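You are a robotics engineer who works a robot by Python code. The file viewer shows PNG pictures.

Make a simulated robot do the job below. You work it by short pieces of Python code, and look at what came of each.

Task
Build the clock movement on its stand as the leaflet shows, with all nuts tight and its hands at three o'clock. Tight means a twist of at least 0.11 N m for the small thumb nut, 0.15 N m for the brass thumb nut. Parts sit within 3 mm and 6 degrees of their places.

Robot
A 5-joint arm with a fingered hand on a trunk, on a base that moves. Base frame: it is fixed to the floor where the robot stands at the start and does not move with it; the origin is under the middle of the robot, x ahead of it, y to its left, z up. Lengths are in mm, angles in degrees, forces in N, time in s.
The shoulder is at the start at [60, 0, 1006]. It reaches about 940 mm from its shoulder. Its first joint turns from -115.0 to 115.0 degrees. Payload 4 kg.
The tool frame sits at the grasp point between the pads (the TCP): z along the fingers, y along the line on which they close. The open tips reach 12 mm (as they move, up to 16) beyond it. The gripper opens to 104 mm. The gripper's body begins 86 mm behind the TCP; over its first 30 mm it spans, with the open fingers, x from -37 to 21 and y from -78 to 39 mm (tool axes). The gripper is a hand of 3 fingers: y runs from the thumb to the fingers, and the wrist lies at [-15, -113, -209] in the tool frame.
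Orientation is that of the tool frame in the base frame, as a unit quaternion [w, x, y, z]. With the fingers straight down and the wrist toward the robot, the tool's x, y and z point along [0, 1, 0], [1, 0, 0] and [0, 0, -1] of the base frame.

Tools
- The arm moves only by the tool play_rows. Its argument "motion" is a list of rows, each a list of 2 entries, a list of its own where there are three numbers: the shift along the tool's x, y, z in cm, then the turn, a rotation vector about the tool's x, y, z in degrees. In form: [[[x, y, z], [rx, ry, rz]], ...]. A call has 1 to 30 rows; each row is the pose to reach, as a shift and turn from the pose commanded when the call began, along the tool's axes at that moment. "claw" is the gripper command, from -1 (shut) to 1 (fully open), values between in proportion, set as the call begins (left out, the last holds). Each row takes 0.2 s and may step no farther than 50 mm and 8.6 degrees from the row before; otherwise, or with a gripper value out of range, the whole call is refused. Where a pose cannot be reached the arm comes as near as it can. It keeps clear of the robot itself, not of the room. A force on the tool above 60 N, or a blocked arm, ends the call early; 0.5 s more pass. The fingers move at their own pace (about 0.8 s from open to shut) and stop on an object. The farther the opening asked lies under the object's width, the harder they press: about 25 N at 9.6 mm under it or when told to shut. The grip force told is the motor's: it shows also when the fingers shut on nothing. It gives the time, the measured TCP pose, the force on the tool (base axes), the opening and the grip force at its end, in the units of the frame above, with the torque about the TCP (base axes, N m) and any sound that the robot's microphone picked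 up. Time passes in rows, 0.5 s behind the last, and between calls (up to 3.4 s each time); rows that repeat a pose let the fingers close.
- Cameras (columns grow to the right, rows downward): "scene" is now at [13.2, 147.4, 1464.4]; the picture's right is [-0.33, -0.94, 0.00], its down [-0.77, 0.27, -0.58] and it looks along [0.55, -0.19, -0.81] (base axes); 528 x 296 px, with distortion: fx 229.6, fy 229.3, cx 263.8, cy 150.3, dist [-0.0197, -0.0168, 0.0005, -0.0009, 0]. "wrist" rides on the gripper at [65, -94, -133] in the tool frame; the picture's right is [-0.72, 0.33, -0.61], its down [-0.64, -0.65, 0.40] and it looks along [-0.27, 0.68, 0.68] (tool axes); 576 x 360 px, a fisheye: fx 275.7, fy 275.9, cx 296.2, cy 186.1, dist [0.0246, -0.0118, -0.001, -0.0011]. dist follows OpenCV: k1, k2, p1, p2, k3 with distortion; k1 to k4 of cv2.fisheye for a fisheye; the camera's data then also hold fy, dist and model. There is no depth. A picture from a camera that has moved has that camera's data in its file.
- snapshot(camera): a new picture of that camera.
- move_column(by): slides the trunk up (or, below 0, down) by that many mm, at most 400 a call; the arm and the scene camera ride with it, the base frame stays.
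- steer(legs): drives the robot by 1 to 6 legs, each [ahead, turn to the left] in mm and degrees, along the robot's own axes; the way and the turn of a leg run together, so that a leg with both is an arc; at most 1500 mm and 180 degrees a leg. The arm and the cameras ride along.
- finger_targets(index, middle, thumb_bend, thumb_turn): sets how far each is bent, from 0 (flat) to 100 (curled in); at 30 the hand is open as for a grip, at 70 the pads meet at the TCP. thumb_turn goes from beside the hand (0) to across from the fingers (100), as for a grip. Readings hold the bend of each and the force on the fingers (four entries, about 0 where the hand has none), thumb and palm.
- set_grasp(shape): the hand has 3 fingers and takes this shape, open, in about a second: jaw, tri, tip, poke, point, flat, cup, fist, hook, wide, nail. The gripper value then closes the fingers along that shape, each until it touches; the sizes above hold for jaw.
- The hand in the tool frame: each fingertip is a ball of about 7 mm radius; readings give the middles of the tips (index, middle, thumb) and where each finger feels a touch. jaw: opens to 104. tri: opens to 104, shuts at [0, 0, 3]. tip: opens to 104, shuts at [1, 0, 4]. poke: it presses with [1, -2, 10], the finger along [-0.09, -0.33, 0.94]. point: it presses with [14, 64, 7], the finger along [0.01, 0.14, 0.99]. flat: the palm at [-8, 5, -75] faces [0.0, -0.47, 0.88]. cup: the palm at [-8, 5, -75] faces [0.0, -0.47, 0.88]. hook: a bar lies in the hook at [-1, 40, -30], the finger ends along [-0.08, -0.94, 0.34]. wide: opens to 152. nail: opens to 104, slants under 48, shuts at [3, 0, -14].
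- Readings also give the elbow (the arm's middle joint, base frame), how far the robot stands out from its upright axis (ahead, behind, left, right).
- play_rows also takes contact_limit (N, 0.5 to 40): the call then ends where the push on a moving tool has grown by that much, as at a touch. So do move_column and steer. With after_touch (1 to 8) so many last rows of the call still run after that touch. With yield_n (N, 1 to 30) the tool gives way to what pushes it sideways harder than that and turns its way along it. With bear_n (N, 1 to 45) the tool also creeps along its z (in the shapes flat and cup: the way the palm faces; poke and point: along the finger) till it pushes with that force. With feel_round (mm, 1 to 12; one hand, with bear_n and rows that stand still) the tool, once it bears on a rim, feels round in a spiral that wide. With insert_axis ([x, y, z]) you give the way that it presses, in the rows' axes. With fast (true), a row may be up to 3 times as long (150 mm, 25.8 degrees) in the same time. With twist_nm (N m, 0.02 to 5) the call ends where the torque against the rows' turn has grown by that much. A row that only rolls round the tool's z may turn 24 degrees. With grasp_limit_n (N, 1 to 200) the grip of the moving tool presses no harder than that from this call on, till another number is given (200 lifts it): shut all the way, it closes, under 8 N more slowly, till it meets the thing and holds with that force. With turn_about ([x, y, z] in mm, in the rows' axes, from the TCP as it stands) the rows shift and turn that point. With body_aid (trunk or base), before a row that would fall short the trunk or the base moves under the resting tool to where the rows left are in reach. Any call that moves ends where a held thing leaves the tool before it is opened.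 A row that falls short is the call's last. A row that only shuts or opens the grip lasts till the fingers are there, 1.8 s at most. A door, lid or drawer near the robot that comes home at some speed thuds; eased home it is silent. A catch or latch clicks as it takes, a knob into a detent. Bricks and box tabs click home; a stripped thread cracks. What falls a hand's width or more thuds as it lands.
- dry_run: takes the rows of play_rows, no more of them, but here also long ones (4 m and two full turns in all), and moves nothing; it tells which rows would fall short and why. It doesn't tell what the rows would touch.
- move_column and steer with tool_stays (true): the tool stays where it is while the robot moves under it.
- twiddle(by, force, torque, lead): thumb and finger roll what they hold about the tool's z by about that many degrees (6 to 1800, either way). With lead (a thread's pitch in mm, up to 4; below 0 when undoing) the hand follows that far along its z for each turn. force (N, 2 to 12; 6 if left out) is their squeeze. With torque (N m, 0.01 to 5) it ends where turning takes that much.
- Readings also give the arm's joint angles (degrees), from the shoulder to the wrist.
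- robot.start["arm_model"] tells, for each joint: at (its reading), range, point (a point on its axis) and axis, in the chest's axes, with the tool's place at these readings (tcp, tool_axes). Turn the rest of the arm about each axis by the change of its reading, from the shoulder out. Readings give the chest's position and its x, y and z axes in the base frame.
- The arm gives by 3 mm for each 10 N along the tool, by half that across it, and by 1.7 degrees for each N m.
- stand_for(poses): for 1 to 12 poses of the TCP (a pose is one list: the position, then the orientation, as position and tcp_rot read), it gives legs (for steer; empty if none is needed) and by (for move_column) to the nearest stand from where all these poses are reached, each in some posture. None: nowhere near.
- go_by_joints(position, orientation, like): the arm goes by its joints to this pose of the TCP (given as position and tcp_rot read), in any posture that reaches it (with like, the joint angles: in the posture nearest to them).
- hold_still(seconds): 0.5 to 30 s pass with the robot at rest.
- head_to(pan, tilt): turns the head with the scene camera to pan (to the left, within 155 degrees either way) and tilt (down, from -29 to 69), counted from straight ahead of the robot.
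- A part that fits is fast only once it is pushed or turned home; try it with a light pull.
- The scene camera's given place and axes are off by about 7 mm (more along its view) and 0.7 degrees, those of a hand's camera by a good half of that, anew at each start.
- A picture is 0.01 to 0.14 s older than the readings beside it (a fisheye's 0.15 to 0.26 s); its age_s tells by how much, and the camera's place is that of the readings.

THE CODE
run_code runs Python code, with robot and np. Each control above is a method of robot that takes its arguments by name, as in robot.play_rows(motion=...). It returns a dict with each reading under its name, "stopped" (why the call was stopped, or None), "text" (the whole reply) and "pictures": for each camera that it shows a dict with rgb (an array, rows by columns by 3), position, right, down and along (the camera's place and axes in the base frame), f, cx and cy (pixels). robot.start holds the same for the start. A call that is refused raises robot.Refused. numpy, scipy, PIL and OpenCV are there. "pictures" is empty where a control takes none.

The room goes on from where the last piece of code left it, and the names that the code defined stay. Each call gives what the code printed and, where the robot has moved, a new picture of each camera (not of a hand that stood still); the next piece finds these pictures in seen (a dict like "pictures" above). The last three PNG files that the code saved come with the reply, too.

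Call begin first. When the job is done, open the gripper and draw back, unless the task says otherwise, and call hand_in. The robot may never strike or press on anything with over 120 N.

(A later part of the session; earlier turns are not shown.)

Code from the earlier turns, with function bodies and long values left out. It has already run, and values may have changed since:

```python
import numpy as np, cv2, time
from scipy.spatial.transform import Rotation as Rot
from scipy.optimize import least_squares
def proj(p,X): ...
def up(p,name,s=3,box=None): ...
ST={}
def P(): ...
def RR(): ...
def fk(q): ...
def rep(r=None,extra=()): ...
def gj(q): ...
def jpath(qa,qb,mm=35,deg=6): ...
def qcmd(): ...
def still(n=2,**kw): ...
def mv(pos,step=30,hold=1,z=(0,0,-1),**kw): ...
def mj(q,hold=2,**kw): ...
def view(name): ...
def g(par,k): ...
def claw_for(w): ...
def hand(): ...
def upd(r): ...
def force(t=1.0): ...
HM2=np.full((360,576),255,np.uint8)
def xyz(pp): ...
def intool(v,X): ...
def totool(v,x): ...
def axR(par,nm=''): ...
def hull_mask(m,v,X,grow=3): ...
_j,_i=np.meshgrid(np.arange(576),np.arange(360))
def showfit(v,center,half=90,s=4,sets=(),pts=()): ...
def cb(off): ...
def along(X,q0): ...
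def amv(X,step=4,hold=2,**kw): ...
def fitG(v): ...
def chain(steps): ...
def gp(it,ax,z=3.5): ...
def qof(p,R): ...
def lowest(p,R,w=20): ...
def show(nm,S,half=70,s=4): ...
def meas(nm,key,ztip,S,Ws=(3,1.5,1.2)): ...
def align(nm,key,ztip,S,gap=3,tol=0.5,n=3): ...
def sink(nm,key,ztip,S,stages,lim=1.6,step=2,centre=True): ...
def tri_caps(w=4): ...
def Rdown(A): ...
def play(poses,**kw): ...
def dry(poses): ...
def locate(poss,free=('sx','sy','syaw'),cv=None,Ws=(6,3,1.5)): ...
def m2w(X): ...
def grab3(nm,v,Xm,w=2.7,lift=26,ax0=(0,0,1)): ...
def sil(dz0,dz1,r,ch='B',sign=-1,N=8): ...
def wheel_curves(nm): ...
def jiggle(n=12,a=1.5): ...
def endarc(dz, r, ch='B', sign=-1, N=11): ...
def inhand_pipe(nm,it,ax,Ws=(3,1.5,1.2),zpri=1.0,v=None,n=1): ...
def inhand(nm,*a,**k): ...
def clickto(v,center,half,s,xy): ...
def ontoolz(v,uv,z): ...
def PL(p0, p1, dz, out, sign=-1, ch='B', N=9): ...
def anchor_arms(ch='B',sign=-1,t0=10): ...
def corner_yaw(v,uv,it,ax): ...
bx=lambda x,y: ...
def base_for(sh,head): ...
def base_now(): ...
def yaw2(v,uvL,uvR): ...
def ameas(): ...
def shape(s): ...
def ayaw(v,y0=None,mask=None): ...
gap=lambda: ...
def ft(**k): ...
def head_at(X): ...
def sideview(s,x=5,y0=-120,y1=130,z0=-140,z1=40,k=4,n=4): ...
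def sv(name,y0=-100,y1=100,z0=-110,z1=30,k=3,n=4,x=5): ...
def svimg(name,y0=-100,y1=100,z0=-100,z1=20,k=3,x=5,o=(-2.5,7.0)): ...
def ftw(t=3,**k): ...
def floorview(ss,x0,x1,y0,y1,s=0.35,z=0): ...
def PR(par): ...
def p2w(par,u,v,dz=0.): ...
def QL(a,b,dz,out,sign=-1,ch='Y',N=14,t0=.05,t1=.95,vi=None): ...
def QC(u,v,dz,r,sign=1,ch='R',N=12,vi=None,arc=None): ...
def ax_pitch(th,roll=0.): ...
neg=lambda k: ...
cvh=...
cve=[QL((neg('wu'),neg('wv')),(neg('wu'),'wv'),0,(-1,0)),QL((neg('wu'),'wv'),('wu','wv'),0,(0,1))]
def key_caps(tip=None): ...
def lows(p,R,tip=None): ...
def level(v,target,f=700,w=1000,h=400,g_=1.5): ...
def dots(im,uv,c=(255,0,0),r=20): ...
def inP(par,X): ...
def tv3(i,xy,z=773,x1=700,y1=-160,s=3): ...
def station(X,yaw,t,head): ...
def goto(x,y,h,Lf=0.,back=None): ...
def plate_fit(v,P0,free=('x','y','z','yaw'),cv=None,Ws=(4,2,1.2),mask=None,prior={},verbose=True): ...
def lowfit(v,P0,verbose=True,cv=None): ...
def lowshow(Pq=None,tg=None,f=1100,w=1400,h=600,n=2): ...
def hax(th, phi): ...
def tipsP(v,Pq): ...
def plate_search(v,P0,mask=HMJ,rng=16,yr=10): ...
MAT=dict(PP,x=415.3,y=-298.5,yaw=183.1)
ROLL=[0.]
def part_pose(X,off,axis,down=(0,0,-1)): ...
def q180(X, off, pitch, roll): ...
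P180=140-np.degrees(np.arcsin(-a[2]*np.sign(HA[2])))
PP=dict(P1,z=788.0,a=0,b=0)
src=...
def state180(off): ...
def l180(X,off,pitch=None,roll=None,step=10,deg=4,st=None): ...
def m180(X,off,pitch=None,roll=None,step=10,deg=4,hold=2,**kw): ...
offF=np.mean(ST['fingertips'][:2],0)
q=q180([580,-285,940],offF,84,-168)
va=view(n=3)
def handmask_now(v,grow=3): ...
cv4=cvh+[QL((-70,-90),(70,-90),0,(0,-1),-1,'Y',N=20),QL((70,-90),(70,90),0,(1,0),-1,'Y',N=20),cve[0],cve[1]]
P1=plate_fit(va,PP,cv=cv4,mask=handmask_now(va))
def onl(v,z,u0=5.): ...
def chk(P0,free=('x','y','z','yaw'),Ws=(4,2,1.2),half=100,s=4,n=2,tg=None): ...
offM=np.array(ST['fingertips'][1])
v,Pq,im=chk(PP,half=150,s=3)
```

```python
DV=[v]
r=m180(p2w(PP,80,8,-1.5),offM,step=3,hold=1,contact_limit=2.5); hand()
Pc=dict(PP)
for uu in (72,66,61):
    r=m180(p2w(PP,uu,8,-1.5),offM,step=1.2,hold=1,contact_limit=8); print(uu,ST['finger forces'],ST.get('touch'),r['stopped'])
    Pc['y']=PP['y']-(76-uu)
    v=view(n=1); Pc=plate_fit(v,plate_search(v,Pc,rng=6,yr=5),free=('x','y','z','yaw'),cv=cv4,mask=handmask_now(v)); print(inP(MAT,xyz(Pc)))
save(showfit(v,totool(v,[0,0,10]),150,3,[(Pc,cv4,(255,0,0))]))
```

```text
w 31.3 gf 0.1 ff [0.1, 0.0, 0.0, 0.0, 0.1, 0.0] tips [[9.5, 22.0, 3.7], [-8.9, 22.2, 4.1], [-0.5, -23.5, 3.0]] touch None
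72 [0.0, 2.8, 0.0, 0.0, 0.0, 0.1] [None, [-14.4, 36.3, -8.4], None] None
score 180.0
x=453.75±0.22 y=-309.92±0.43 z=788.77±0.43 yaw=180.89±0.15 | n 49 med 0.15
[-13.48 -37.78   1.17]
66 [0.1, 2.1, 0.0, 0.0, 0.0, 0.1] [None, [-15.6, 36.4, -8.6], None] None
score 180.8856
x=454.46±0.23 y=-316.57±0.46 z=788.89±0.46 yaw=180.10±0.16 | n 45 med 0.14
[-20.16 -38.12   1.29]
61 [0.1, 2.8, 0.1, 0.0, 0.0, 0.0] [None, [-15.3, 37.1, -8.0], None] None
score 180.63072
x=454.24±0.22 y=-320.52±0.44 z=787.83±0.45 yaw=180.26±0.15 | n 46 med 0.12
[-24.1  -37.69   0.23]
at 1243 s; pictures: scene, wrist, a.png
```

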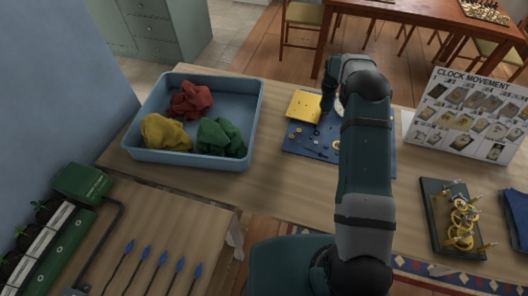

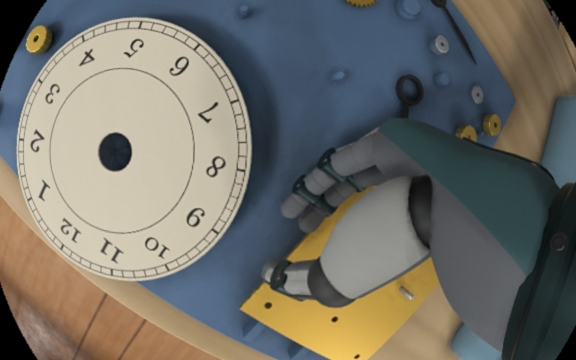

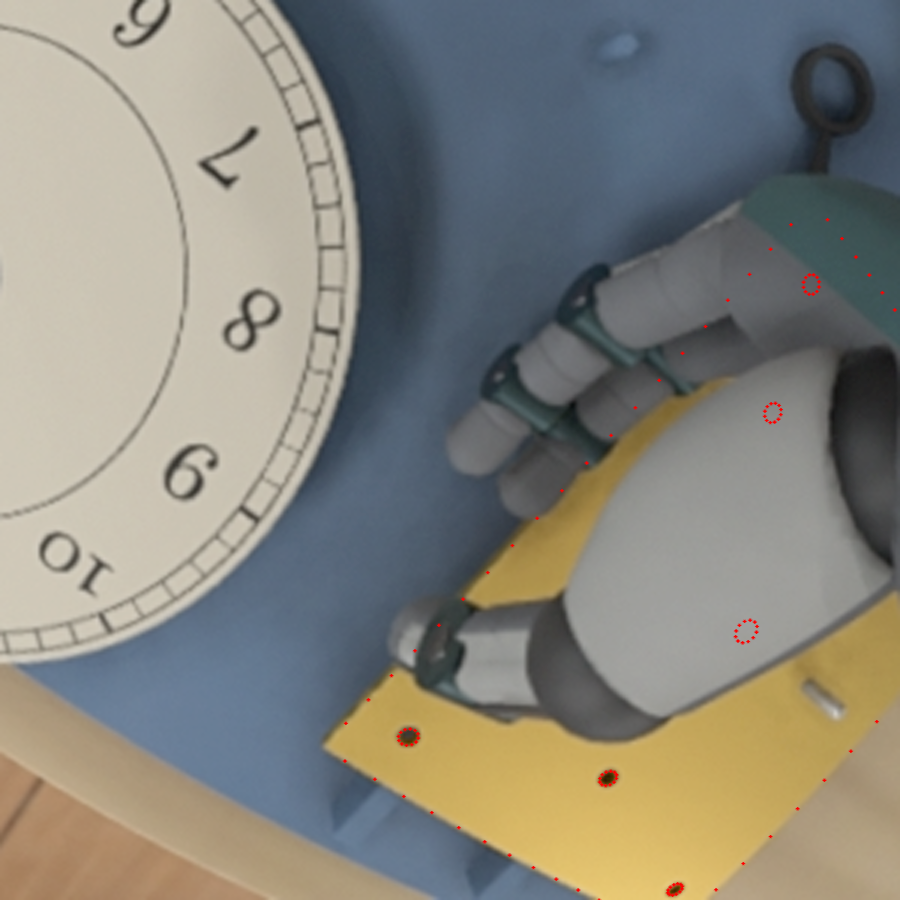

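```python
r=m180(p2w(PP,53,8,-1.5),offM,step=1.2,hold=1,contact_limit=8); print(ST['finger forces'],ST.get('touch'),r['stopped'])
ps=[]
for an in np.arange(1.5,21,1.5):
    a_=np.radians(an); X=p2w(PP,53-67*(1-np.cos(a_))-an*0.04,8,-1.5+67*np.sin(a_)); ps.append(fk(q180(X,offM,84,-168)))
r=play(ps+ps[-1:],contact_limit=6); print(ST['finger forces'],ST.get('touch'),r['stopped'])
r=m180(cb(offM)+[0,10,8],offM,step=3,hold=0)
r=m180([570,-300,850],offF,step=15,hold=3)
va=view(n=3)
P0=dict(Pc,y=Pc['y']-8,z=787,a=0,b=-18)
P1=plate_search(va,P0,rng=9,yr=5)
P1=plate_fit(va,P1,free=('x','y','z','yaw','a','b'),cv=cv4,mask=handmask_now(va),Ws=(5,3,2,1.2)); print(inP(MAT,xyz(P1)))
save(showfit(va,xyz(P1),150,3,[(P1,cv4,(255,0,0))]))
```

```text
[0.0, 2.2, 0.0, 0.0, 0.0, 0.1] [None, [-15.5, 36.8, -7.6], None] None
[0.0, 0.4, 0.0, 0.0, 0.0, 0.1] [None, [-15.9, 37.3, -4.4], None] None
score 360.0
x=454.43±0.18 y=-332.03±0.17 z=788.06±0.47 yaw=179.96±0.09 a=0.20±0.20 b=-16.75±0.14 | n 126 med 0.17
[-35.6  -37.26   0.46]
at 1251 s; pictures: scene, wrist, a.png
```

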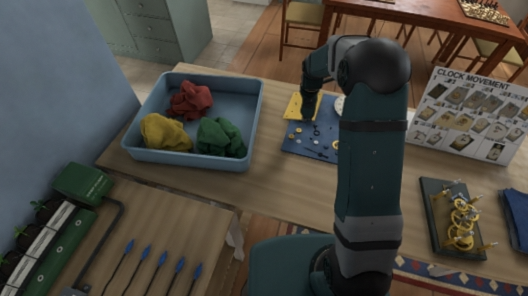

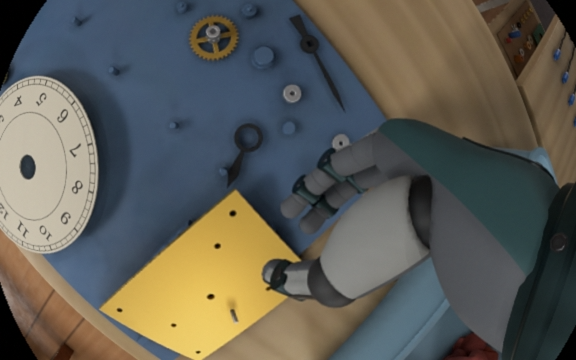

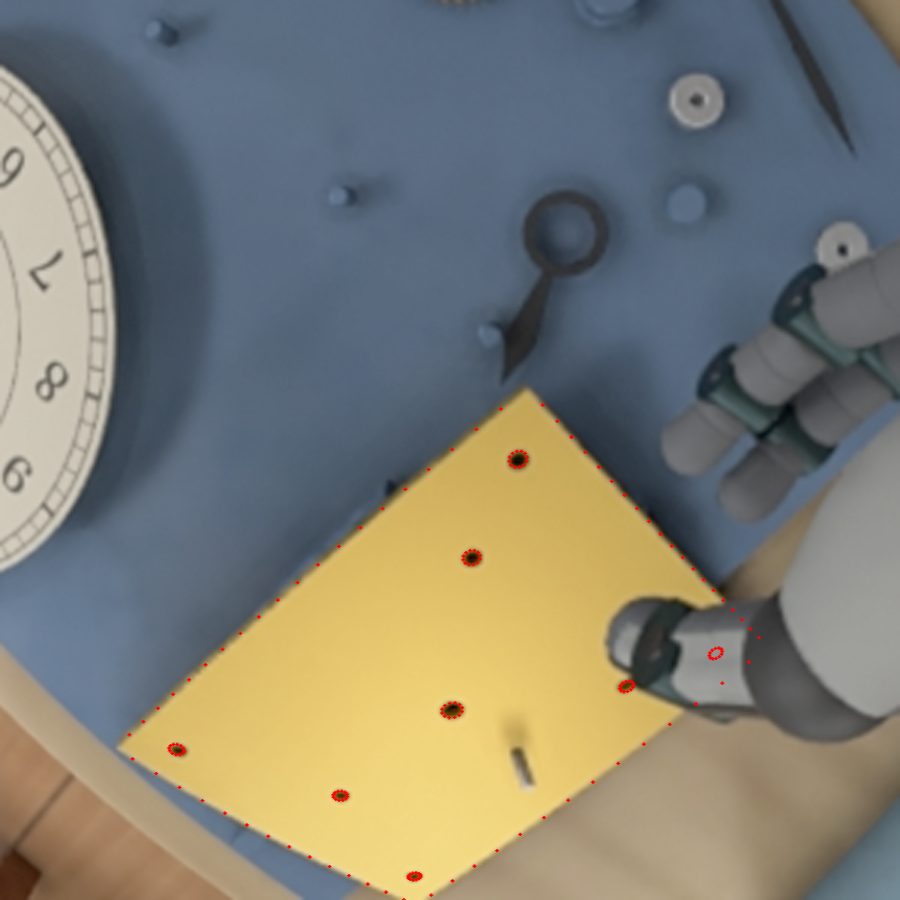

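```python
PT=dict(P1); ZM=768.3
def zmid(pitch): b=np.radians(pitch-36.87); return ZM+7+14.1*np.cos(b)-8.9*np.sin(b)+0.8
E0=p2w(PT,23.5,-90,-3); print(E0)
dl=np.array([np.cos(np.radians(190.3)),np.sin(np.radians(190.3)),0]); rt=np.array([dl[1],-dl[0],0])
def mpos(L,pitch,side=0.): X=E0+dl*L+rt*side; X[2]=zmid(pitch); return X
r=m180(mpos(-12,83,4)+[0,0,22],offM,83,step=10,hold=0,contact_limit=3)
r=m180(mpos(-12,83,4),offM,83,step=3,hold=1,contact_limit=2.5); hand()
fr6=('x','y','z','yaw','a','b')
for L_,pt,sd in ((0,81,3),(8,77,1.5),(16,75,0),(23,74,0)):
    r=m180(mpos(L_,pt,sd),offM,pt,step=2,hold=1,contact_limit=2.5); print(L_,ST['finger forces'],ST.get('touch'),r['stopped'])
    if r['stopped'] or max(ST['finger forces'])>1.0: break
v,Pq,im=chk(PT,free=fr6,half=130,s=3); save(im)
```

```text
[ 544.45 -308.69  791.64]
  w 30.7 gf 0.0 ff [0.0, 0.0, 0.1, 0.1, 0.1, 0.0] tips [[9.5, 22.0, 3.7], [-9.7, 22.3, 3.7], [-0.5, -23.5, 3.0]] touch None
0 [0.1, 0.0, 0.1, 0.0, 0.0, 0.1] None None
8 [0.1, 0.6, 0.0, 0.1, 0.0, 0.0] [None, [-6.1, 41.9, -1.0], None] None
16 [0.1, 3.3, 0.0, 0.0, 0.1, 0.0] [None, [-9.6, 19.5, 0.9], None] None
x=455.61±0.42 y=-331.30±0.35 z=790.65±0.65 yaw=180.17±0.15 a=-0.69±0.29 b=-16.14±0.25 | n 74 med 0.23
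  tips in plate [array([ 33.6, -70. , -20.6]), array([ 17.5, -73.2, -15.8]), array([ 31.8, -44.3,  18.2])]
at 1261 s; pictures: scene, wrist, a.png
```

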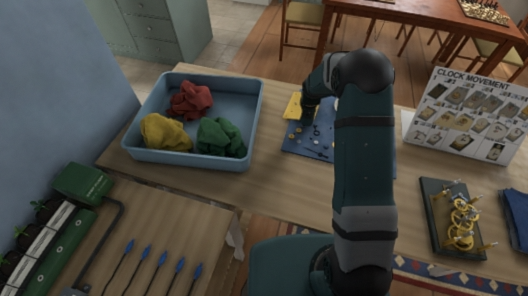

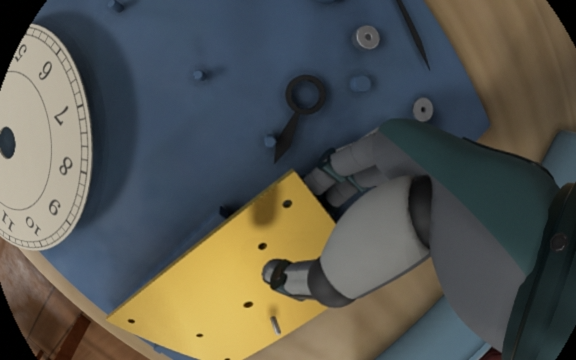

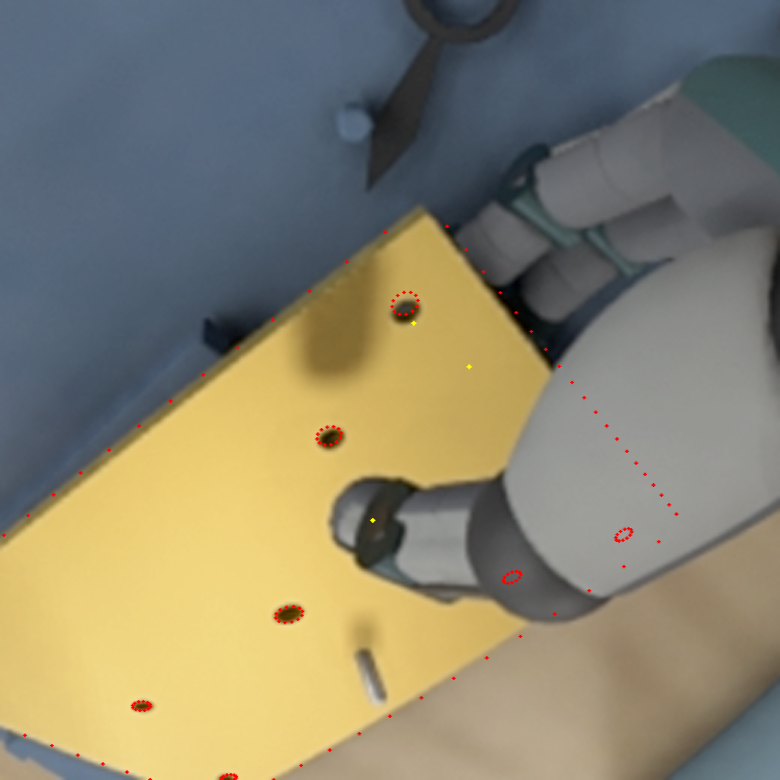

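```python
src='''
def QS(a,b,out,sign=-1,ch='Y',N=20,th=3.):
    # a side of the plate as an outline: its top or bottom edge, whichever forms the silhouette
    t=np.linspace(.04,.96,N)[:,None]; L=np.array(a,float)*(1-t)+np.array(b,float)*t; o=np.array(out,float)
    def fn(par,p):
        c=inP(par,p['position']); outside=(c[:2]-L[0])@o>0; above=c[2]>-th/2
        z=(-th if outside else 0.) if above else (0. if outside else -th)
        X=p2w(par,L[:,0],L[:,1],z); d=X-p['position']; e=X[-1]-X[0]; n=np.cross(d,e); n/=np.linalg.norm(n,axis=1)[:,None]
        n*=np.sign(n@(X.mean(0)-p2w(par,0,0,-th/2)))[:,None]
        return X,X+.5*n
    return (fn,sign,ch,None)
'''
open('lib35.py','w').write(src); exec(src)
cvo=[QS((-70,-90),(70,-90),(0,-1)),QS((70,-90),(70,90),(1,0)),QS((-70,-90),(-70,90),(-1,0)),QS((-70,90),(70,90),(0,1))]
cv4=cvh+cvo
PT=plate_fit(va,PT,free=fr6,cv=cv4,mask=handmask_now(va),Ws=(3,1.5,1.2))
for k in range(3): upd(robot.hold_still(seconds=0.5)); hand()
v,Pq,im=chk(PT,free=fr6,half=130,s=3,Ws=(5,3,1.5,1.2)); save(im)
```

```text
x=453.73±0.16 y=-333.03±0.13 z=786.17±0.37 yaw=179.80±0.08 a=0.80±0.16 b=-16.91±0.12 | n 137 med 0.10
  w 30.6 gf 0.1 ff [0.0, 3.0, 0.0, 0.0, 0.0, 0.1] tips [[9.5, 22.0, 3.7], [-8.0, 21.7, 5.1], [-0.5, -23.5, 3.0]] touch [None, [-10.0, 18.0, 0.4], None]
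  w 30.7 gf 0.0 ff [0.0, 3.9, 0.0, 0.1, 0.0, 0.1] tips [[9.5, 22.0, 3.7], [-9.4, 21.7, 3.9], [-0.5, -23.5, 3.0]] touch [None, [-10.9, 17.9, 0.7], None]
  w 31.4 gf 0.1 ff [0.1, 4.7, 0.0, 0.0, 0.1, 0.1] tips [[9.5, 22.0, 3.7], [-9.4, 21.9, 3.2], [-0.5, -23.5, 3.0]] touch [None, [-10.9, 18.1, 0.9], None]
x=454.61±0.30 y=-334.25±0.22 z=786.78±0.41 yaw=179.09±0.12 a=0.33±0.18 b=-16.61±0.13 | n 92 med 0.11
  tips in plate [array([ 38.6, -71.5, -17.2]), array([ 21.3, -75.2, -10.6]), array([ 36.6, -45.2,  21.2])]
at 1262 s; pictures: scene, wrist, a.png
```

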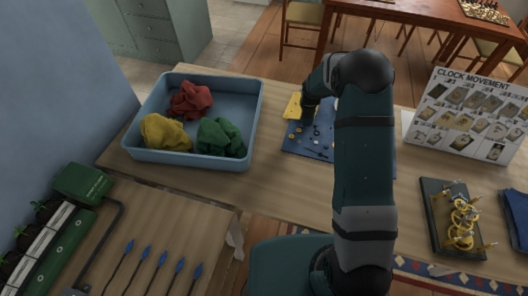

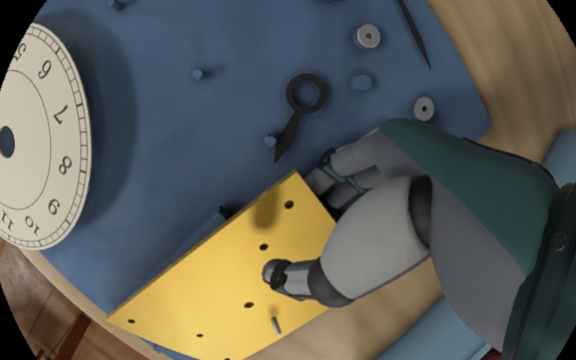

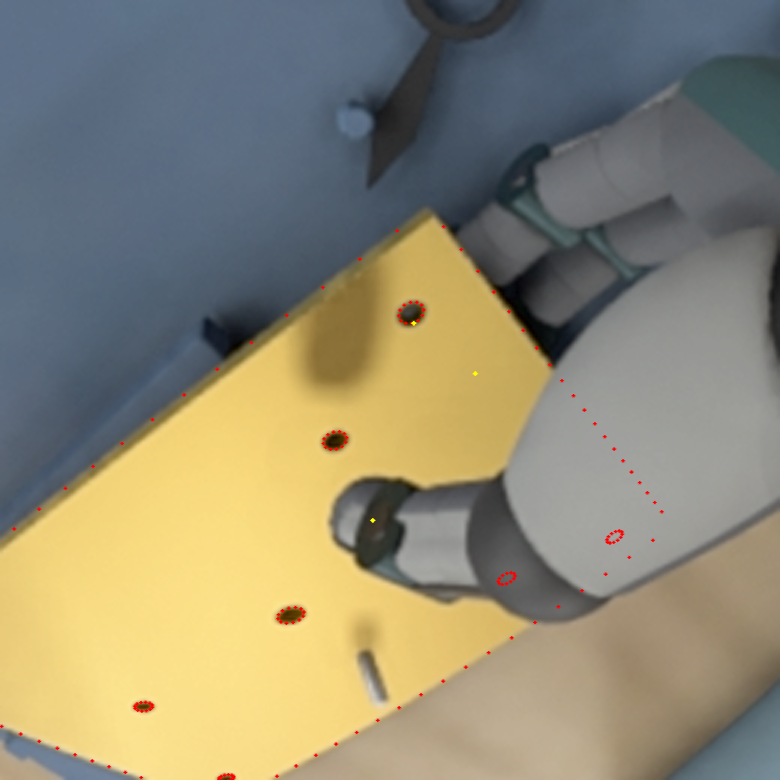

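```python
PT=dict(Pq)
for L_,pt,sd,dz in ((16,78,0,-0.8),(16,77,6,-0.5),(21,76,6,-0.5),(26,75,6,-0.5)):
    r=m180(mpos(L_,pt,sd)+[0,0,dz],offM,pt,step=1.5,hold=2,contact_limit=3); print(L_,ST['finger forces'],ST.get('touch'),r['stopped'])
    v,Pq,im=chk(PT,free=fr6,half=130,s=3,Ws=(4,2,1.2),n=1); PT=dict(Pq)
    if r['stopped']: break
save(im)
```

```text
16 [0.0, 3.1, 0.1, 0.1, 0.0, 0.0] [None, [-8.2, 41.6, -0.9], None] None
x=453.54±0.30 y=-333.62±0.22 z=786.91±0.43 yaw=179.25±0.13 a=0.33±0.23 b=-16.37±0.15 | n 87 med 0.13
  tips in plate [array([ 38.1, -72. , -17.6]), array([ 21. , -74.5, -10.6]), array([ 35. , -44.1,  19.6])]
16 [0.1, 0.2, 0.0, 0.1, 0.1, 0.0] None None
x=454.03±0.32 y=-333.74±0.26 z=786.52±0.46 yaw=179.41±0.14 a=0.50±0.23 b=-16.36±0.15 | n 86 med 0.16
  tips in plate [array([ 43.4, -70.5, -18. ]), array([ 27.3, -72.8, -12.6]), array([ 41. , -42.9,  19.4])]
21 [0.2, 0.5, 0.0, 0.0, 0.0, 0.0] [None, [-10.0, 17.1, -0.2], None] None
x=453.07±0.30 y=-333.93±0.24 z=786.24±0.44 yaw=179.20±0.13 a=0.60±0.21 b=-16.31±0.14 | n 89 med 0.14
  tips in plate [array([ 42.9, -66.9, -17.2]), array([ 26.9, -69.2, -11.7]), array([ 40.8, -39.8,  20.6])]
26 [1.3, 3.3, 0.0, 0.0, 0.1, 0.0] [[7.8, 28.9, -26.9], [-7.6, 43.0, -1.4], None] None
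x=453.09±0.26 y=-333.64±0.22 z=786.40±0.39 yaw=179.15±0.12 a=0.54±0.18 b=-16.29±0.12 | n 92 med 0.11
  tips in plate [array([ 41.5, -62.2, -17.8]), array([ 25.7, -63.5, -11.8]), array([ 40.5, -35.2,  20.7])]
at 1268 s; pictures: scene, wrist, a.png
```

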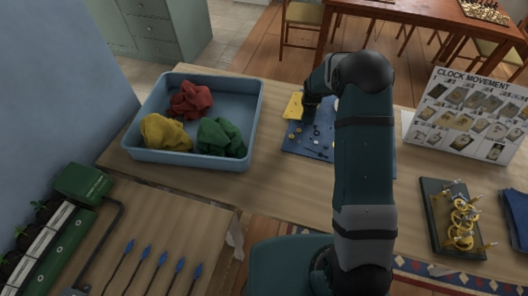

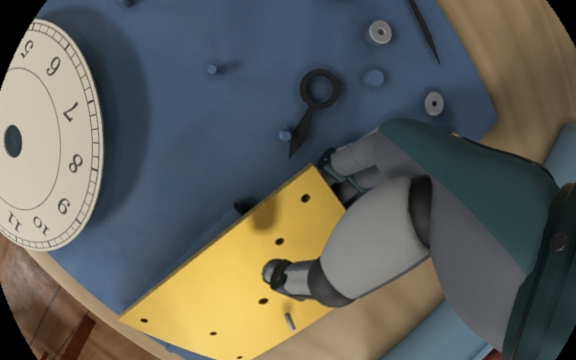

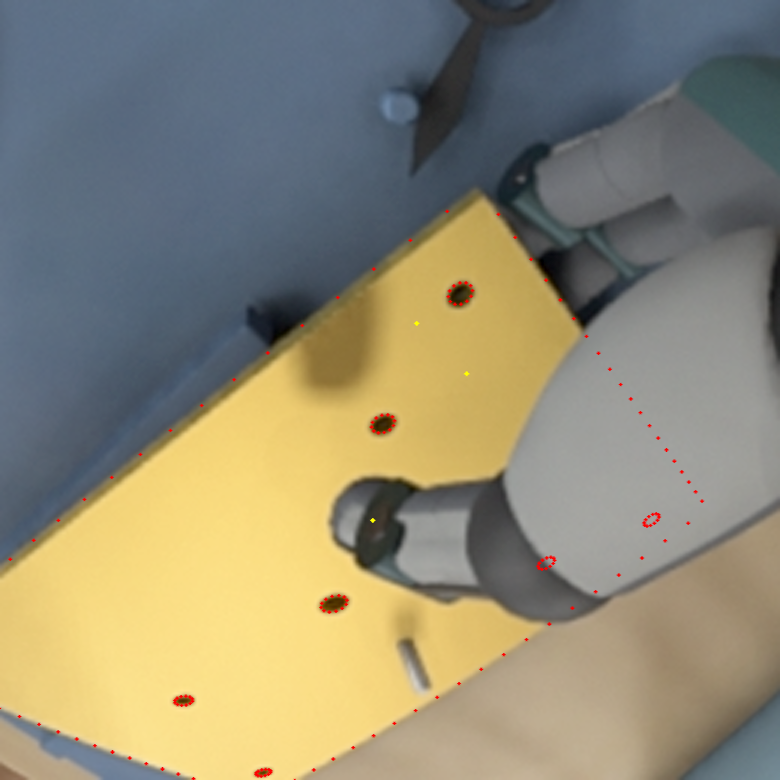

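```python
PT=dict(Pq)
X=cb(offM); print(X)
r=m180(X+[-1,0,5],offM,72,step=1.5,hold=0); r=m180(X+[-2,0,20],offM,66,step=2,hold=2); hand(); print(force(1.5))
v,Pq,im1=chk(dict(PT,z=PT['z']+11,a=-7),free=fr6,half=130,s=3,Ws=(7,4,2,1.2),n=1); PT=dict(Pq)
offG=np.array([0,0,3.7])
# close while lifting the tool so that the fingertips stay where they are
X=cb(offM)
for w in (24,18,12):
    oM=np.array([-9,w/2+7,4.]); ps=l180(X,oM,66,step=1.2); play(ps+ps[-1:]*2,claw=claw_for(w),grasp_limit_n=200); hand()
v,Pq,im2=chk(PT,free=fr6,half=130,s=3,Ws=(7,4,2,1.2),n=1); PT=dict(Pq)
save(np.hstack([im1,im2]))
```

```text
[ 517.79 -307.43  781.2 ]
  w 31.4 gf 0.1 ff [0.1, 4.5, 0.1, 0.0, 0.0, 0.1] tips [[7.7, 20.9, 4.7], [-8.8, 22.6, 4.2], [-0.5, -23.5, 3.0]] touch [None, [-9.4, 18.2, 2.1], None]
[-0.45 -0.37 -4.91]
x=451.96±0.36 y=-336.21±0.28 z=796.66±0.48 yaw=180.67±0.10 a=-5.34±0.13 b=-16.93±0.10 | n 102 med 0.13
  tips in plate [array([ 42.5, -59.2, -15.6]), array([ 27. , -63.1, -11.2]), array([ 46.8, -43.7,  26.6])]
  w 23.8 gf 0.1 ff [0.3, 4.1, 0.0, 0.0, 0.0, 0.0] tips [[9.5, 20.1, 4.2], [-7.2, 23.8, 5.8], [-0.1, -21.3, 3.8]] touch [None, [-9.4, 19.7, 3.8], None]
  w 19.3 gf 0.0 ff [0.0, 4.4, 0.1, 0.1, 0.0, 0.0] tips [[9.0, 15.9, 3.3], [-8.5, 20.7, 6.1], [0.0, -17.9, 2.9]] touch [None, [-10.0, 15.8, 4.0], None]
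  extra: {'stopped in row 5': 'the held thing left the tool; the commanded pose is now the measured one'}
  w 12.9 gf 0.0 ff [0.1, 4.4, 0.0, 0.0, 0.1, 0.0] tips [[8.7, 13.8, 4.6], [-8.3, 17.9, 6.1], [0.5, -13.4, 3.1]] touch [None, [-10.7, 12.4, 4.1], None]
x=451.18±0.45 y=-337.30±0.30 z=791.21±0.47 yaw=181.15±0.14 a=-3.44±0.14 b=-16.92±0.11 | n 98 med 0.12
  tips in plate [array([ 46.3, -60.6, -12.4]), array([ 29.2, -63.7, -10.5]), array([ 46.1, -51.1,  14.4])]
at 1278 s; pictures: scene, wrist, a.png
```

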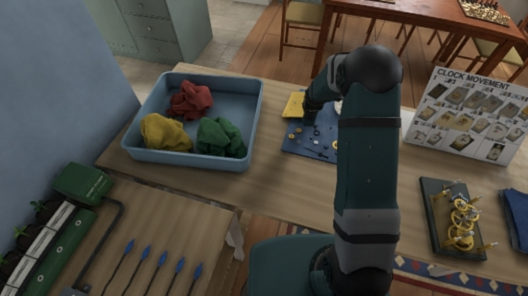

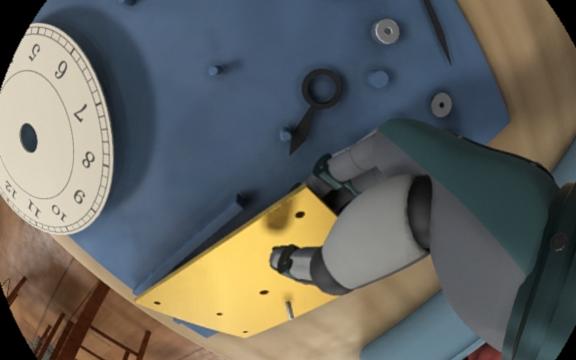

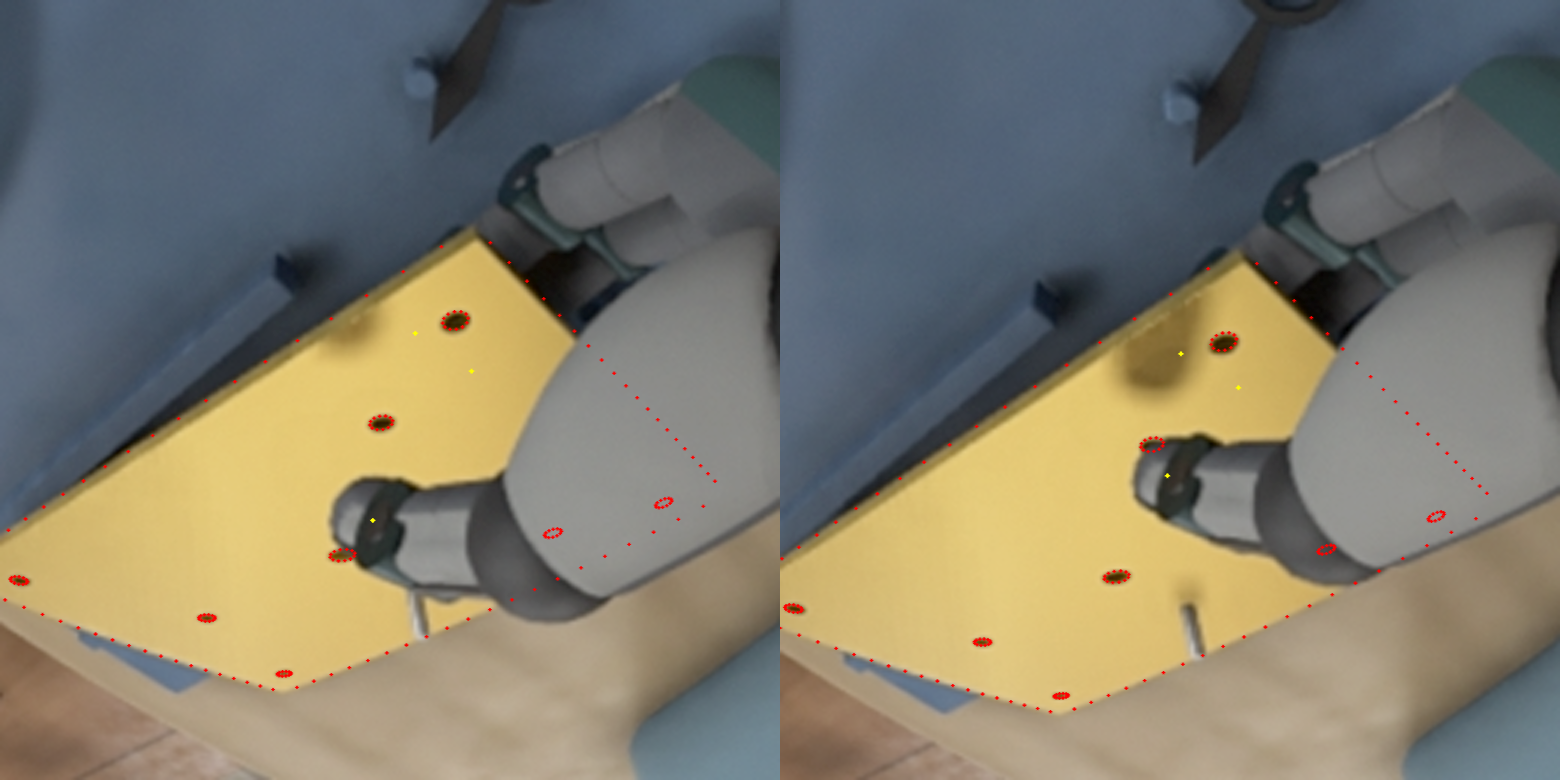

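```python
X=cb(offG); ps=l180(X+[0,0,6],offG,62,step=1.5)
r=play(ps+ps[-1:]*6,claw=-1,grasp_limit_n=200); hand(); print(r['stopped'])
print(force(1.0)); hand()
v=view(n=1); best=None
for b_ in(-15,-10,-5,0,4):
    try:
        Pq=plate_fit(v,dict(PT,b=b_,z=PT['z']+8+(b_+17)*0.4,a=-5),free=fr6,cv=cv4,mask=handmask_now(v),Ws=(9,6,3,1.5,1.2),verbose=False); n_=sum(len(o[2]) for o in v['O'])
        if best is None or n_>best[0]: best=(n_,Pq)
    except ValueError: pass
Pq=plate_fit(v,best[1],free=fr6,cv=cv4,mask=handmask_now(v),Ws=(2,1.2)); print(tipsP(v,Pq))
save(showfit(v,totool(v,[0,0,10]),150,3,[(Pq,cv4,(255,0,0))],[([totool(v,t) for t in ST['fingertips']],(255,255,0))]))
```

```text
w 5.4 gf 25.3 ff [10.1, 12.1, 0.1, 0.1, 17.5, 0.0] tips [[9.3, 9.7, 4.2], [-9.0, 16.2, 3.7], [-1.2, 0.1, -0.1]] touch [[7.4, 4.4, 2.9], [-10.0, 12.4, 3.3], [0.8, 4.4, 0.8]]
None
[-0.71 -0.59 -4.63]
  w 5.0 gf 24.6 ff [10.3, 12.1, 0.0, 0.0, 17.8, 0.1] tips [[9.3, 9.7, 4.2], [-9.0, 16.2, 3.7], [-0.5, -1.1, 0.2]] touch [[7.3, 4.6, 3.2], [-10.9, 12.2, 2.3], [1.3, 4.9, 1.9]]
x=451.75±0.35 y=-339.07±0.28 z=795.31±0.38 yaw=180.64±0.12 a=-6.41±0.08 b=-16.87±0.10 | n 125 med 0.18
[array([ 48.8, -58.6, -10.1]), array([ 30.3, -64.6,  -9.3]), array([ 44. , -60.5,   4.1])]
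at 1282 s; pictures: scene, wrist, a.png
```

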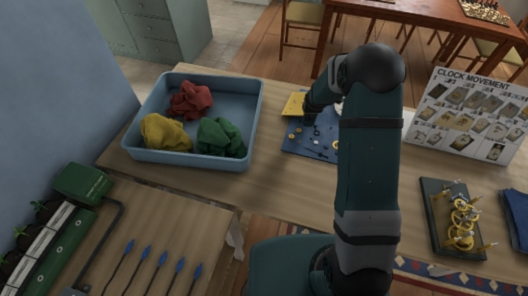

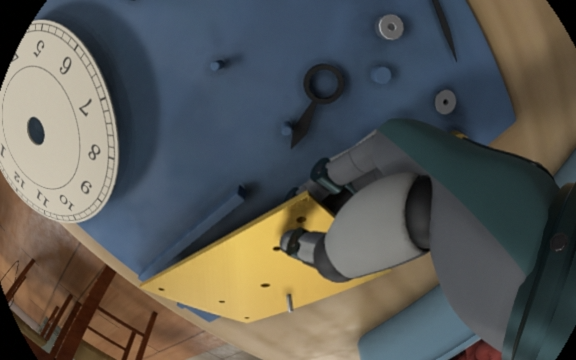

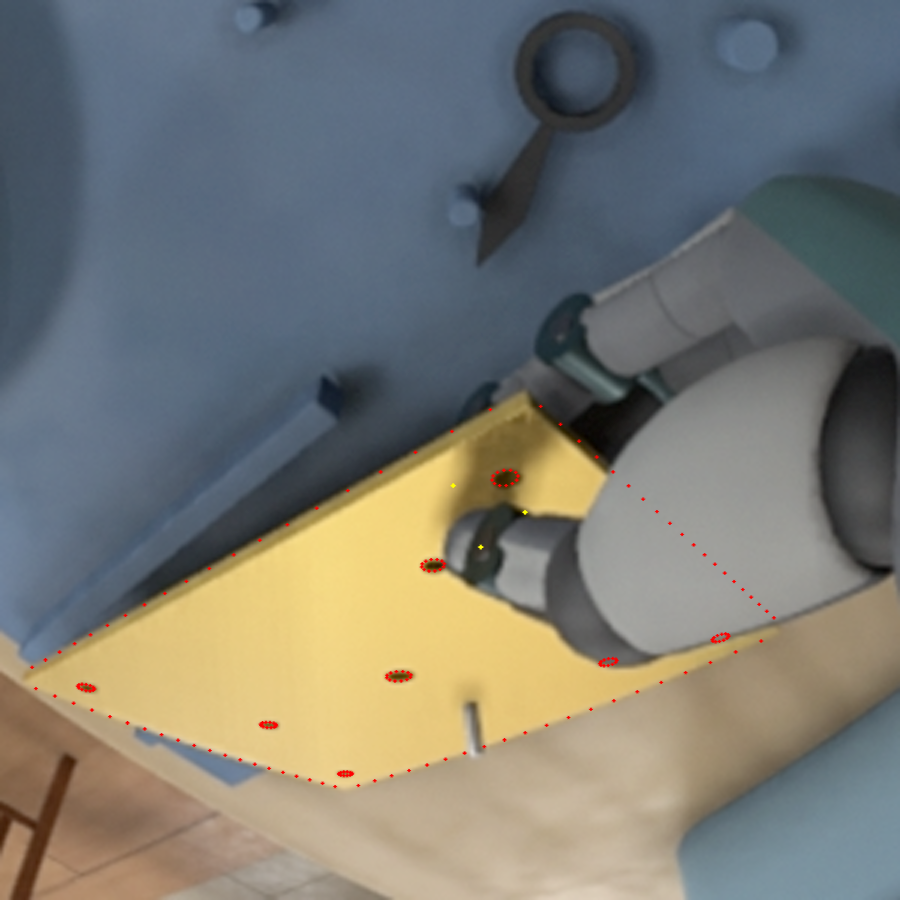

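```python
PT=dict(Pq); offG=np.array([0,6.5,2.])
X0=cb(offG); print(X0,inP(PT,X0),state180(offG))
Fp=p2w(PT,7,90,-1.5); Lr=np.hypot(X0[0]-Fp[0],X0[2]-Fp[2]); g0=np.arcsin((X0[2]-Fp[2])/Lr); print(Fp,Lr,np.degrees(g0))
def arc(dg): g_=g0+np.radians(dg); return np.array([Fp[0]+Lr*np.cos(g_),X0[1],Fp[2]+Lr*np.sin(g_)])
def pose_par(R,X,P0):
    # plate parameters from a rotation and a centre
    n=R[:,2]; rv=np.cross([0,0,1],n); s=np.linalg.norm(rv); rv=rv/s*np.arctan2(s,n[2]) if s>1e-9 else rv
    q=dict(P0,x=X[0],y=X[1],z=X[2],a=np.degrees(rv[1]),b=-np.degrees(rv[0])); Y=axR(q).T@R; q['yaw']=np.degrees(np.arctan2(Y[1,0],Y[0,0]))%360; return q
def turned(P0,c,rv,shift=(0,0,0)):
    D=Rot.from_rotvec(np.radians(rv)).as_matrix(); return pose_par(D@PR(P0),c+D@(xyz(P0)-c)+shift,P0)
ims=[]; dprev=0
for dg,pt in ((6,52),(12,42),(17,33)):
    r=m180(arc(dg),offG,pt,step=3,deg=2,hold=1); hand(); print(r['stopped'],ST['ft_force'])
    P0=turned(PT,Fp,[0,-(dg-dprev),0]); dprev=dg
    v=view(n=1)
    try: PT=plate_fit(v,P0,free=fr6,cv=cv4,mask=handmask_now(v),Ws=(9,6,3,1.5,1.2)); print(tipsP(v,PT))
    except ValueError: PT=P0
    ims.append(showfit(v,totool(v,[0,0,10]),130,2,[(PT,cv4,(255,0,0))],[([totool(v,t) for t in ST['fingertips']],(255,255,0))]))
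    if r['stopped'] or ST['grip_force']<15: break
save(np.hstack(ims))
```

```text
[ 510.61 -297.02  810.66] [ 43.05 -59.98  -4.05] (array([ 510.61, -297.02,  810.66]), np.float64(61.990605840300844), np.float64(-168.27917309467227))
[ 362.31 -331.43  785.71] 150.38540720041934 9.551540622857896
  w 5.7 gf 25.3 ff [10.7, 12.4, 0.0, 0.1, 18.4, 0.0] tips [[9.0, 7.5, 2.8], [-8.8, 15.0, 4.0], [-0.9, -2.7, 0.2]] touch [[7.0, 4.1, 3.2], [-10.5, 10.5, 4.1], [1.0, 2.6, 0.8]]
None [-0.2, -1.0, -5.7]
x=450.61±0.87 y=-337.15±0.64 z=806.74±0.79 yaw=181.15±0.17 a=-11.73±0.12 b=-16.99±0.14 | n 95 med 0.20
[array([ 48.5, -57.4,  -8.4]), array([ 29.4, -60.8,  -8.9]), array([ 43.6, -61.2,   4.7])]
  w 5.9 gf 25.2 ff [11.0, 17.1, 0.0, 0.0, 22.2, 0.1] tips [[9.0, 7.5, 2.8], [-8.8, 15.0, 4.0], [0.2, -3.8, 0.9]] touch [[6.7, 4.4, 3.6], [-11.7, 13.4, 10.2], [0.6, 1.6, -0.2]]
None [1.2, -0.4, -7.1]
x=448.83±0.71 y=-334.39±0.81 z=816.89±0.58 yaw=180.50±0.62 a=-19.44±0.14 b=-14.54±0.12 | n 73 med 0.27
[array([ 46.4, -55.1,  -8.2]), array([ 27.2, -57.4,  -9.2]), array([ 42.9, -61.5,   4.2])]
  w 7.0 gf 25.2 ff [15.1, 17.1, 0.0, 0.0, 24.6, 0.1] tips [[9.9, 8.9, 3.0], [-7.3, 15.8, 4.7], [0.3, -2.7, 1.3]] touch [[8.2, 5.7, 5.3], [-11.9, 13.5, 10.1], [0.8, 1.6, -2.6]]
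None [-0.1, 0.3, -6.6]
x=441.88±3.46 y=-344.05±2.78 z=823.38±1.73 yaw=163.57±2.29 a=-24.35±0.22 b=-13.04±0.23 | n 32 med 0.21
[array([ 71.1, -37.8, -10.2]), array([ 53.6, -44.2, -10.4]), array([ 69.9, -47.8,   1.2])]
at 1287 s; pictures: scene, wrist, a.png
```

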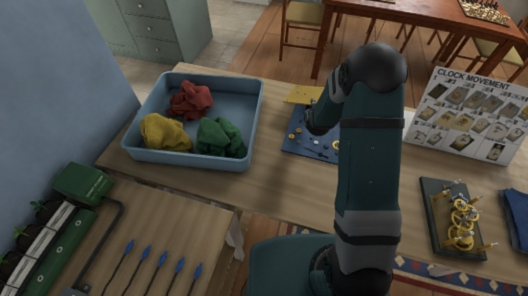

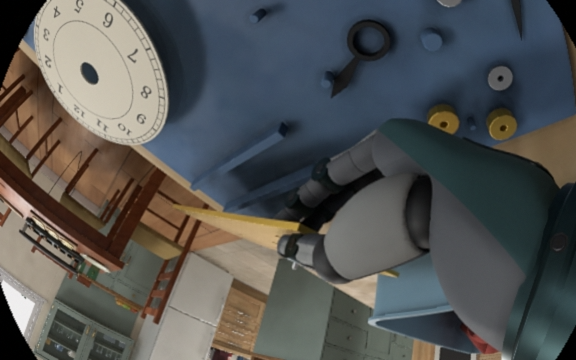

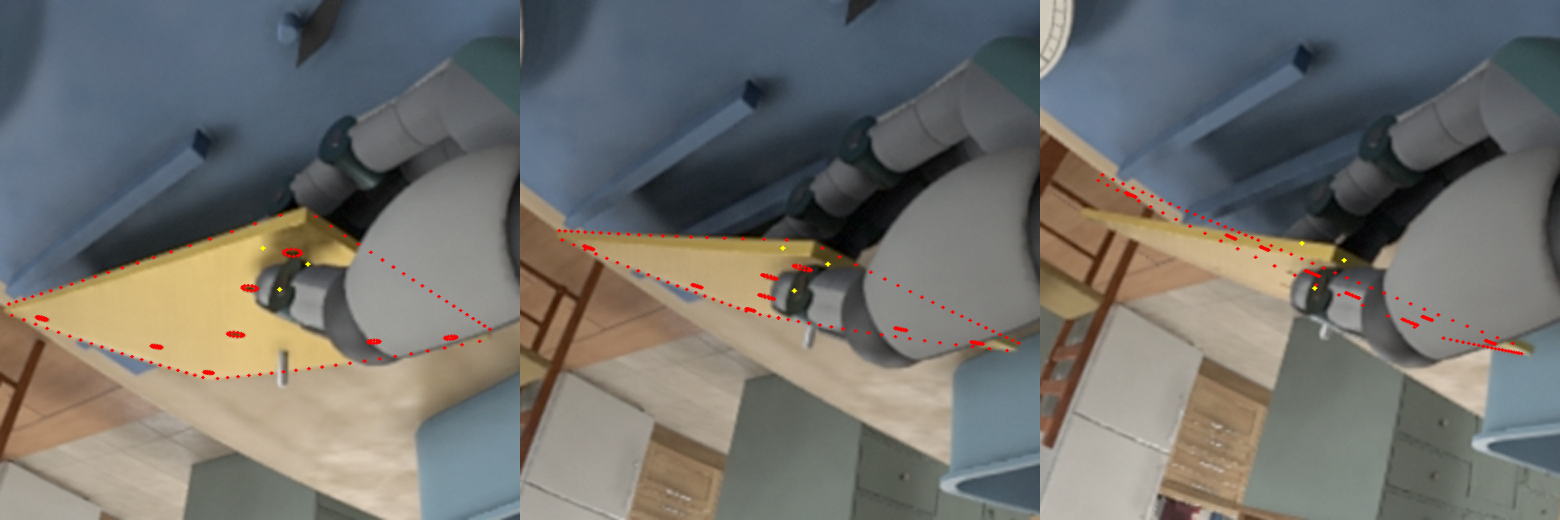

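```python
v1=view(n=2); F=force(4); hand(); print(F,ST['moment']); v2=view(n=2)
box=(150,170,430,310)
save(np.vstack([gain(up(v,None,5,box),1.5) for v in (v1,v2)]))
```

```text
w 7.0 gf 25.2 ff [14.5, 17.0, 0.0, 0.0, 23.8, 0.0] tips [[9.9, 8.9, 3.0], [-9.1, 15.7, 3.7], [0.3, -2.7, 1.3]] touch [[7.9, 6.0, 4.8], [-13.2, 14.4, 11.0], [1.1, -0.3, -2.3]]
[-0.1   0.02 -8.1 ] [0.34, -0.49, -0.01]
at 1291 s; pictures: scene, wrist, a.png
```

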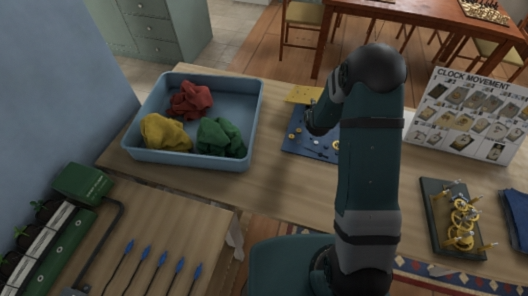

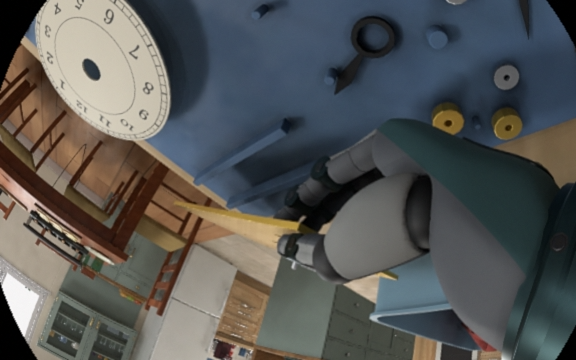

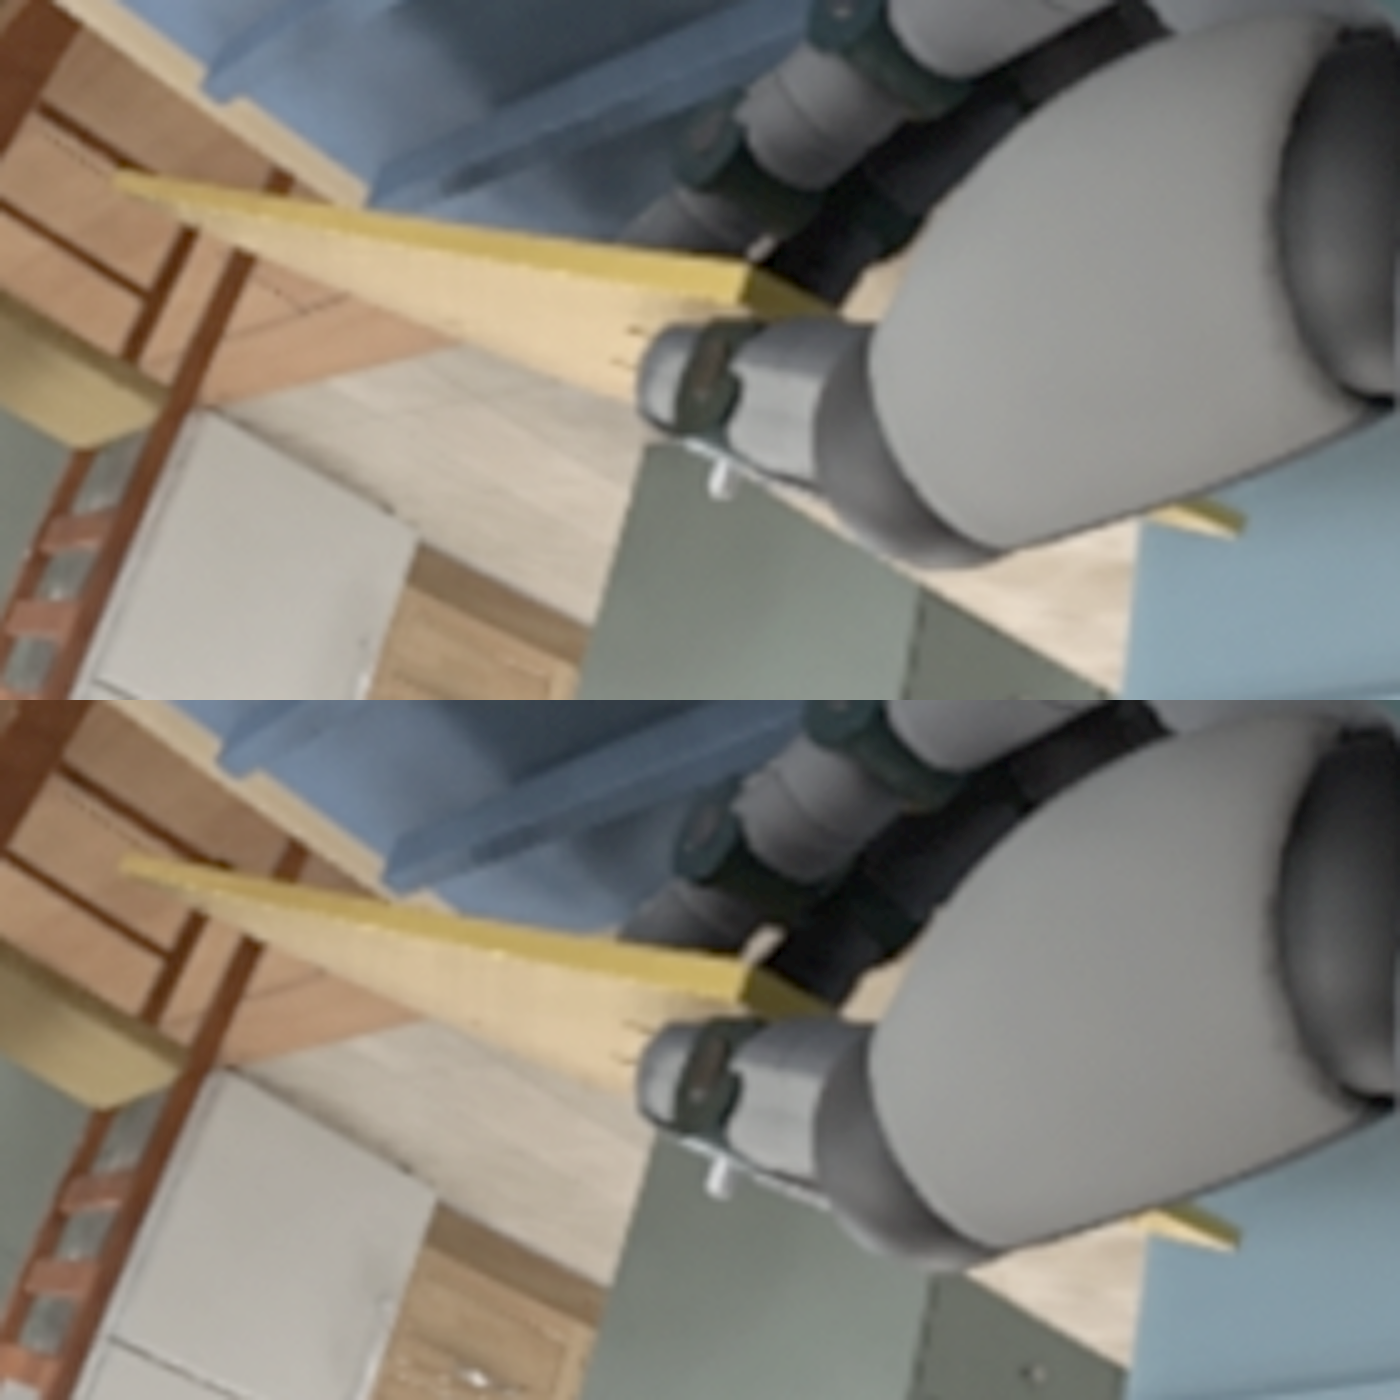

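```python
def ptfit(v,P0,obs,free=fr6,prior={},extra=None,verbose=True):
    free=list(free)
    def res(x):
        q=dict(P0); q.update(zip(free,x)); e=[(proj(v,p2w(q,*[g(q,k) for k in X]))[0]-uv)/0.5 for X,uv in obs]
        return np.r_[np.concatenate(e),[(q[k]-P0[k])/prior.get(k,50.) for k in free],extra(q) if extra else []]
    s=least_squares(res,[P0[k] for k in free]); q=dict(P0); q.update(zip(free,map(float,s.x)))
    if verbose: print({k:round(q[k],2) for k in free},np.round(s.fun[:2*len(obs)]*.5,1))
    return q
bx=lambda x,y,b=box,s=5:(b[0]+(x+.5)/s-.5,b[1]+(y+.5)/s-.5)
mth=lambda q:-q['th']
obs=[((70,90,mth),bx(128,153)),((70,90,0),bx(118,175)),((70,-90,mth),bx(750,262)),((70,-90,0),bx(740,303)),((-70,-90,mth),bx(1241,532)),((-70,-90,0),bx(1234,553)),((-32,0,17),bx(718,494))]
P0=dict(PT,x=449,y=-335,z=830,yaw=181,a=-18,b=-12,th=3.5)
PT=ptfit(v2,P0,obs,fr6+('th',),extra=lambda q:[(inP(q,totool(v2,ST['touch'][2]))[2])/1.0,(inP(q,totool(v2,ST['touch'][0]))[2]+q['th'])/1.0])
print(tipsP(v2,PT),[inP(PT,totool(v2,t)).round(1) for t in ST['touch']])
print('corners z',p2w(PT,[-70,70,-70,70],[90,90,-90,-90],-4))
def inhandP(v,q): Rt=v['tool'][1]; return intool(v,xyz(q)),Rt.T@PR(q)
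print(inhandP(v2,PT))
```

```text
{'x': 436.11, 'y': -337.7, 'z': 833.14, 'yaw': 177.51, 'a': -15.58, 'b': -9.6, 'th': 4.25} [-0.1  0.2  0.3 -0.4  0.4  0.3 -0.4 -0.1  0.1 -0.4  0.2  0.  -0.6  0.4]
[array([ 52.5, -57.5,  -7.7]), array([ 32.7, -61.3,  -8.7]), array([ 48.2, -65.3,   4.6])] [array([ 51.3, -57.3,  -4. ]), array([ 27.7, -56.3,  -3.9]), array([ 48.8, -67.6,   1. ])]
corners z [[ 349.12 -400.05  793.62]
 [ 351.82 -262.27  818.29]
 [ 522.54 -411.82  840.4 ]
 [ 525.23 -274.03  865.07]]
(array([-21.22,  35.37,  69.75]), array([[ 0.32, -0.91, -0.26],
       [ 0.26,  0.35, -0.9 ],
       [ 0.91,  0.22,  0.35]]))
at 1291 s; pictures: none, as the robot has not moved
```

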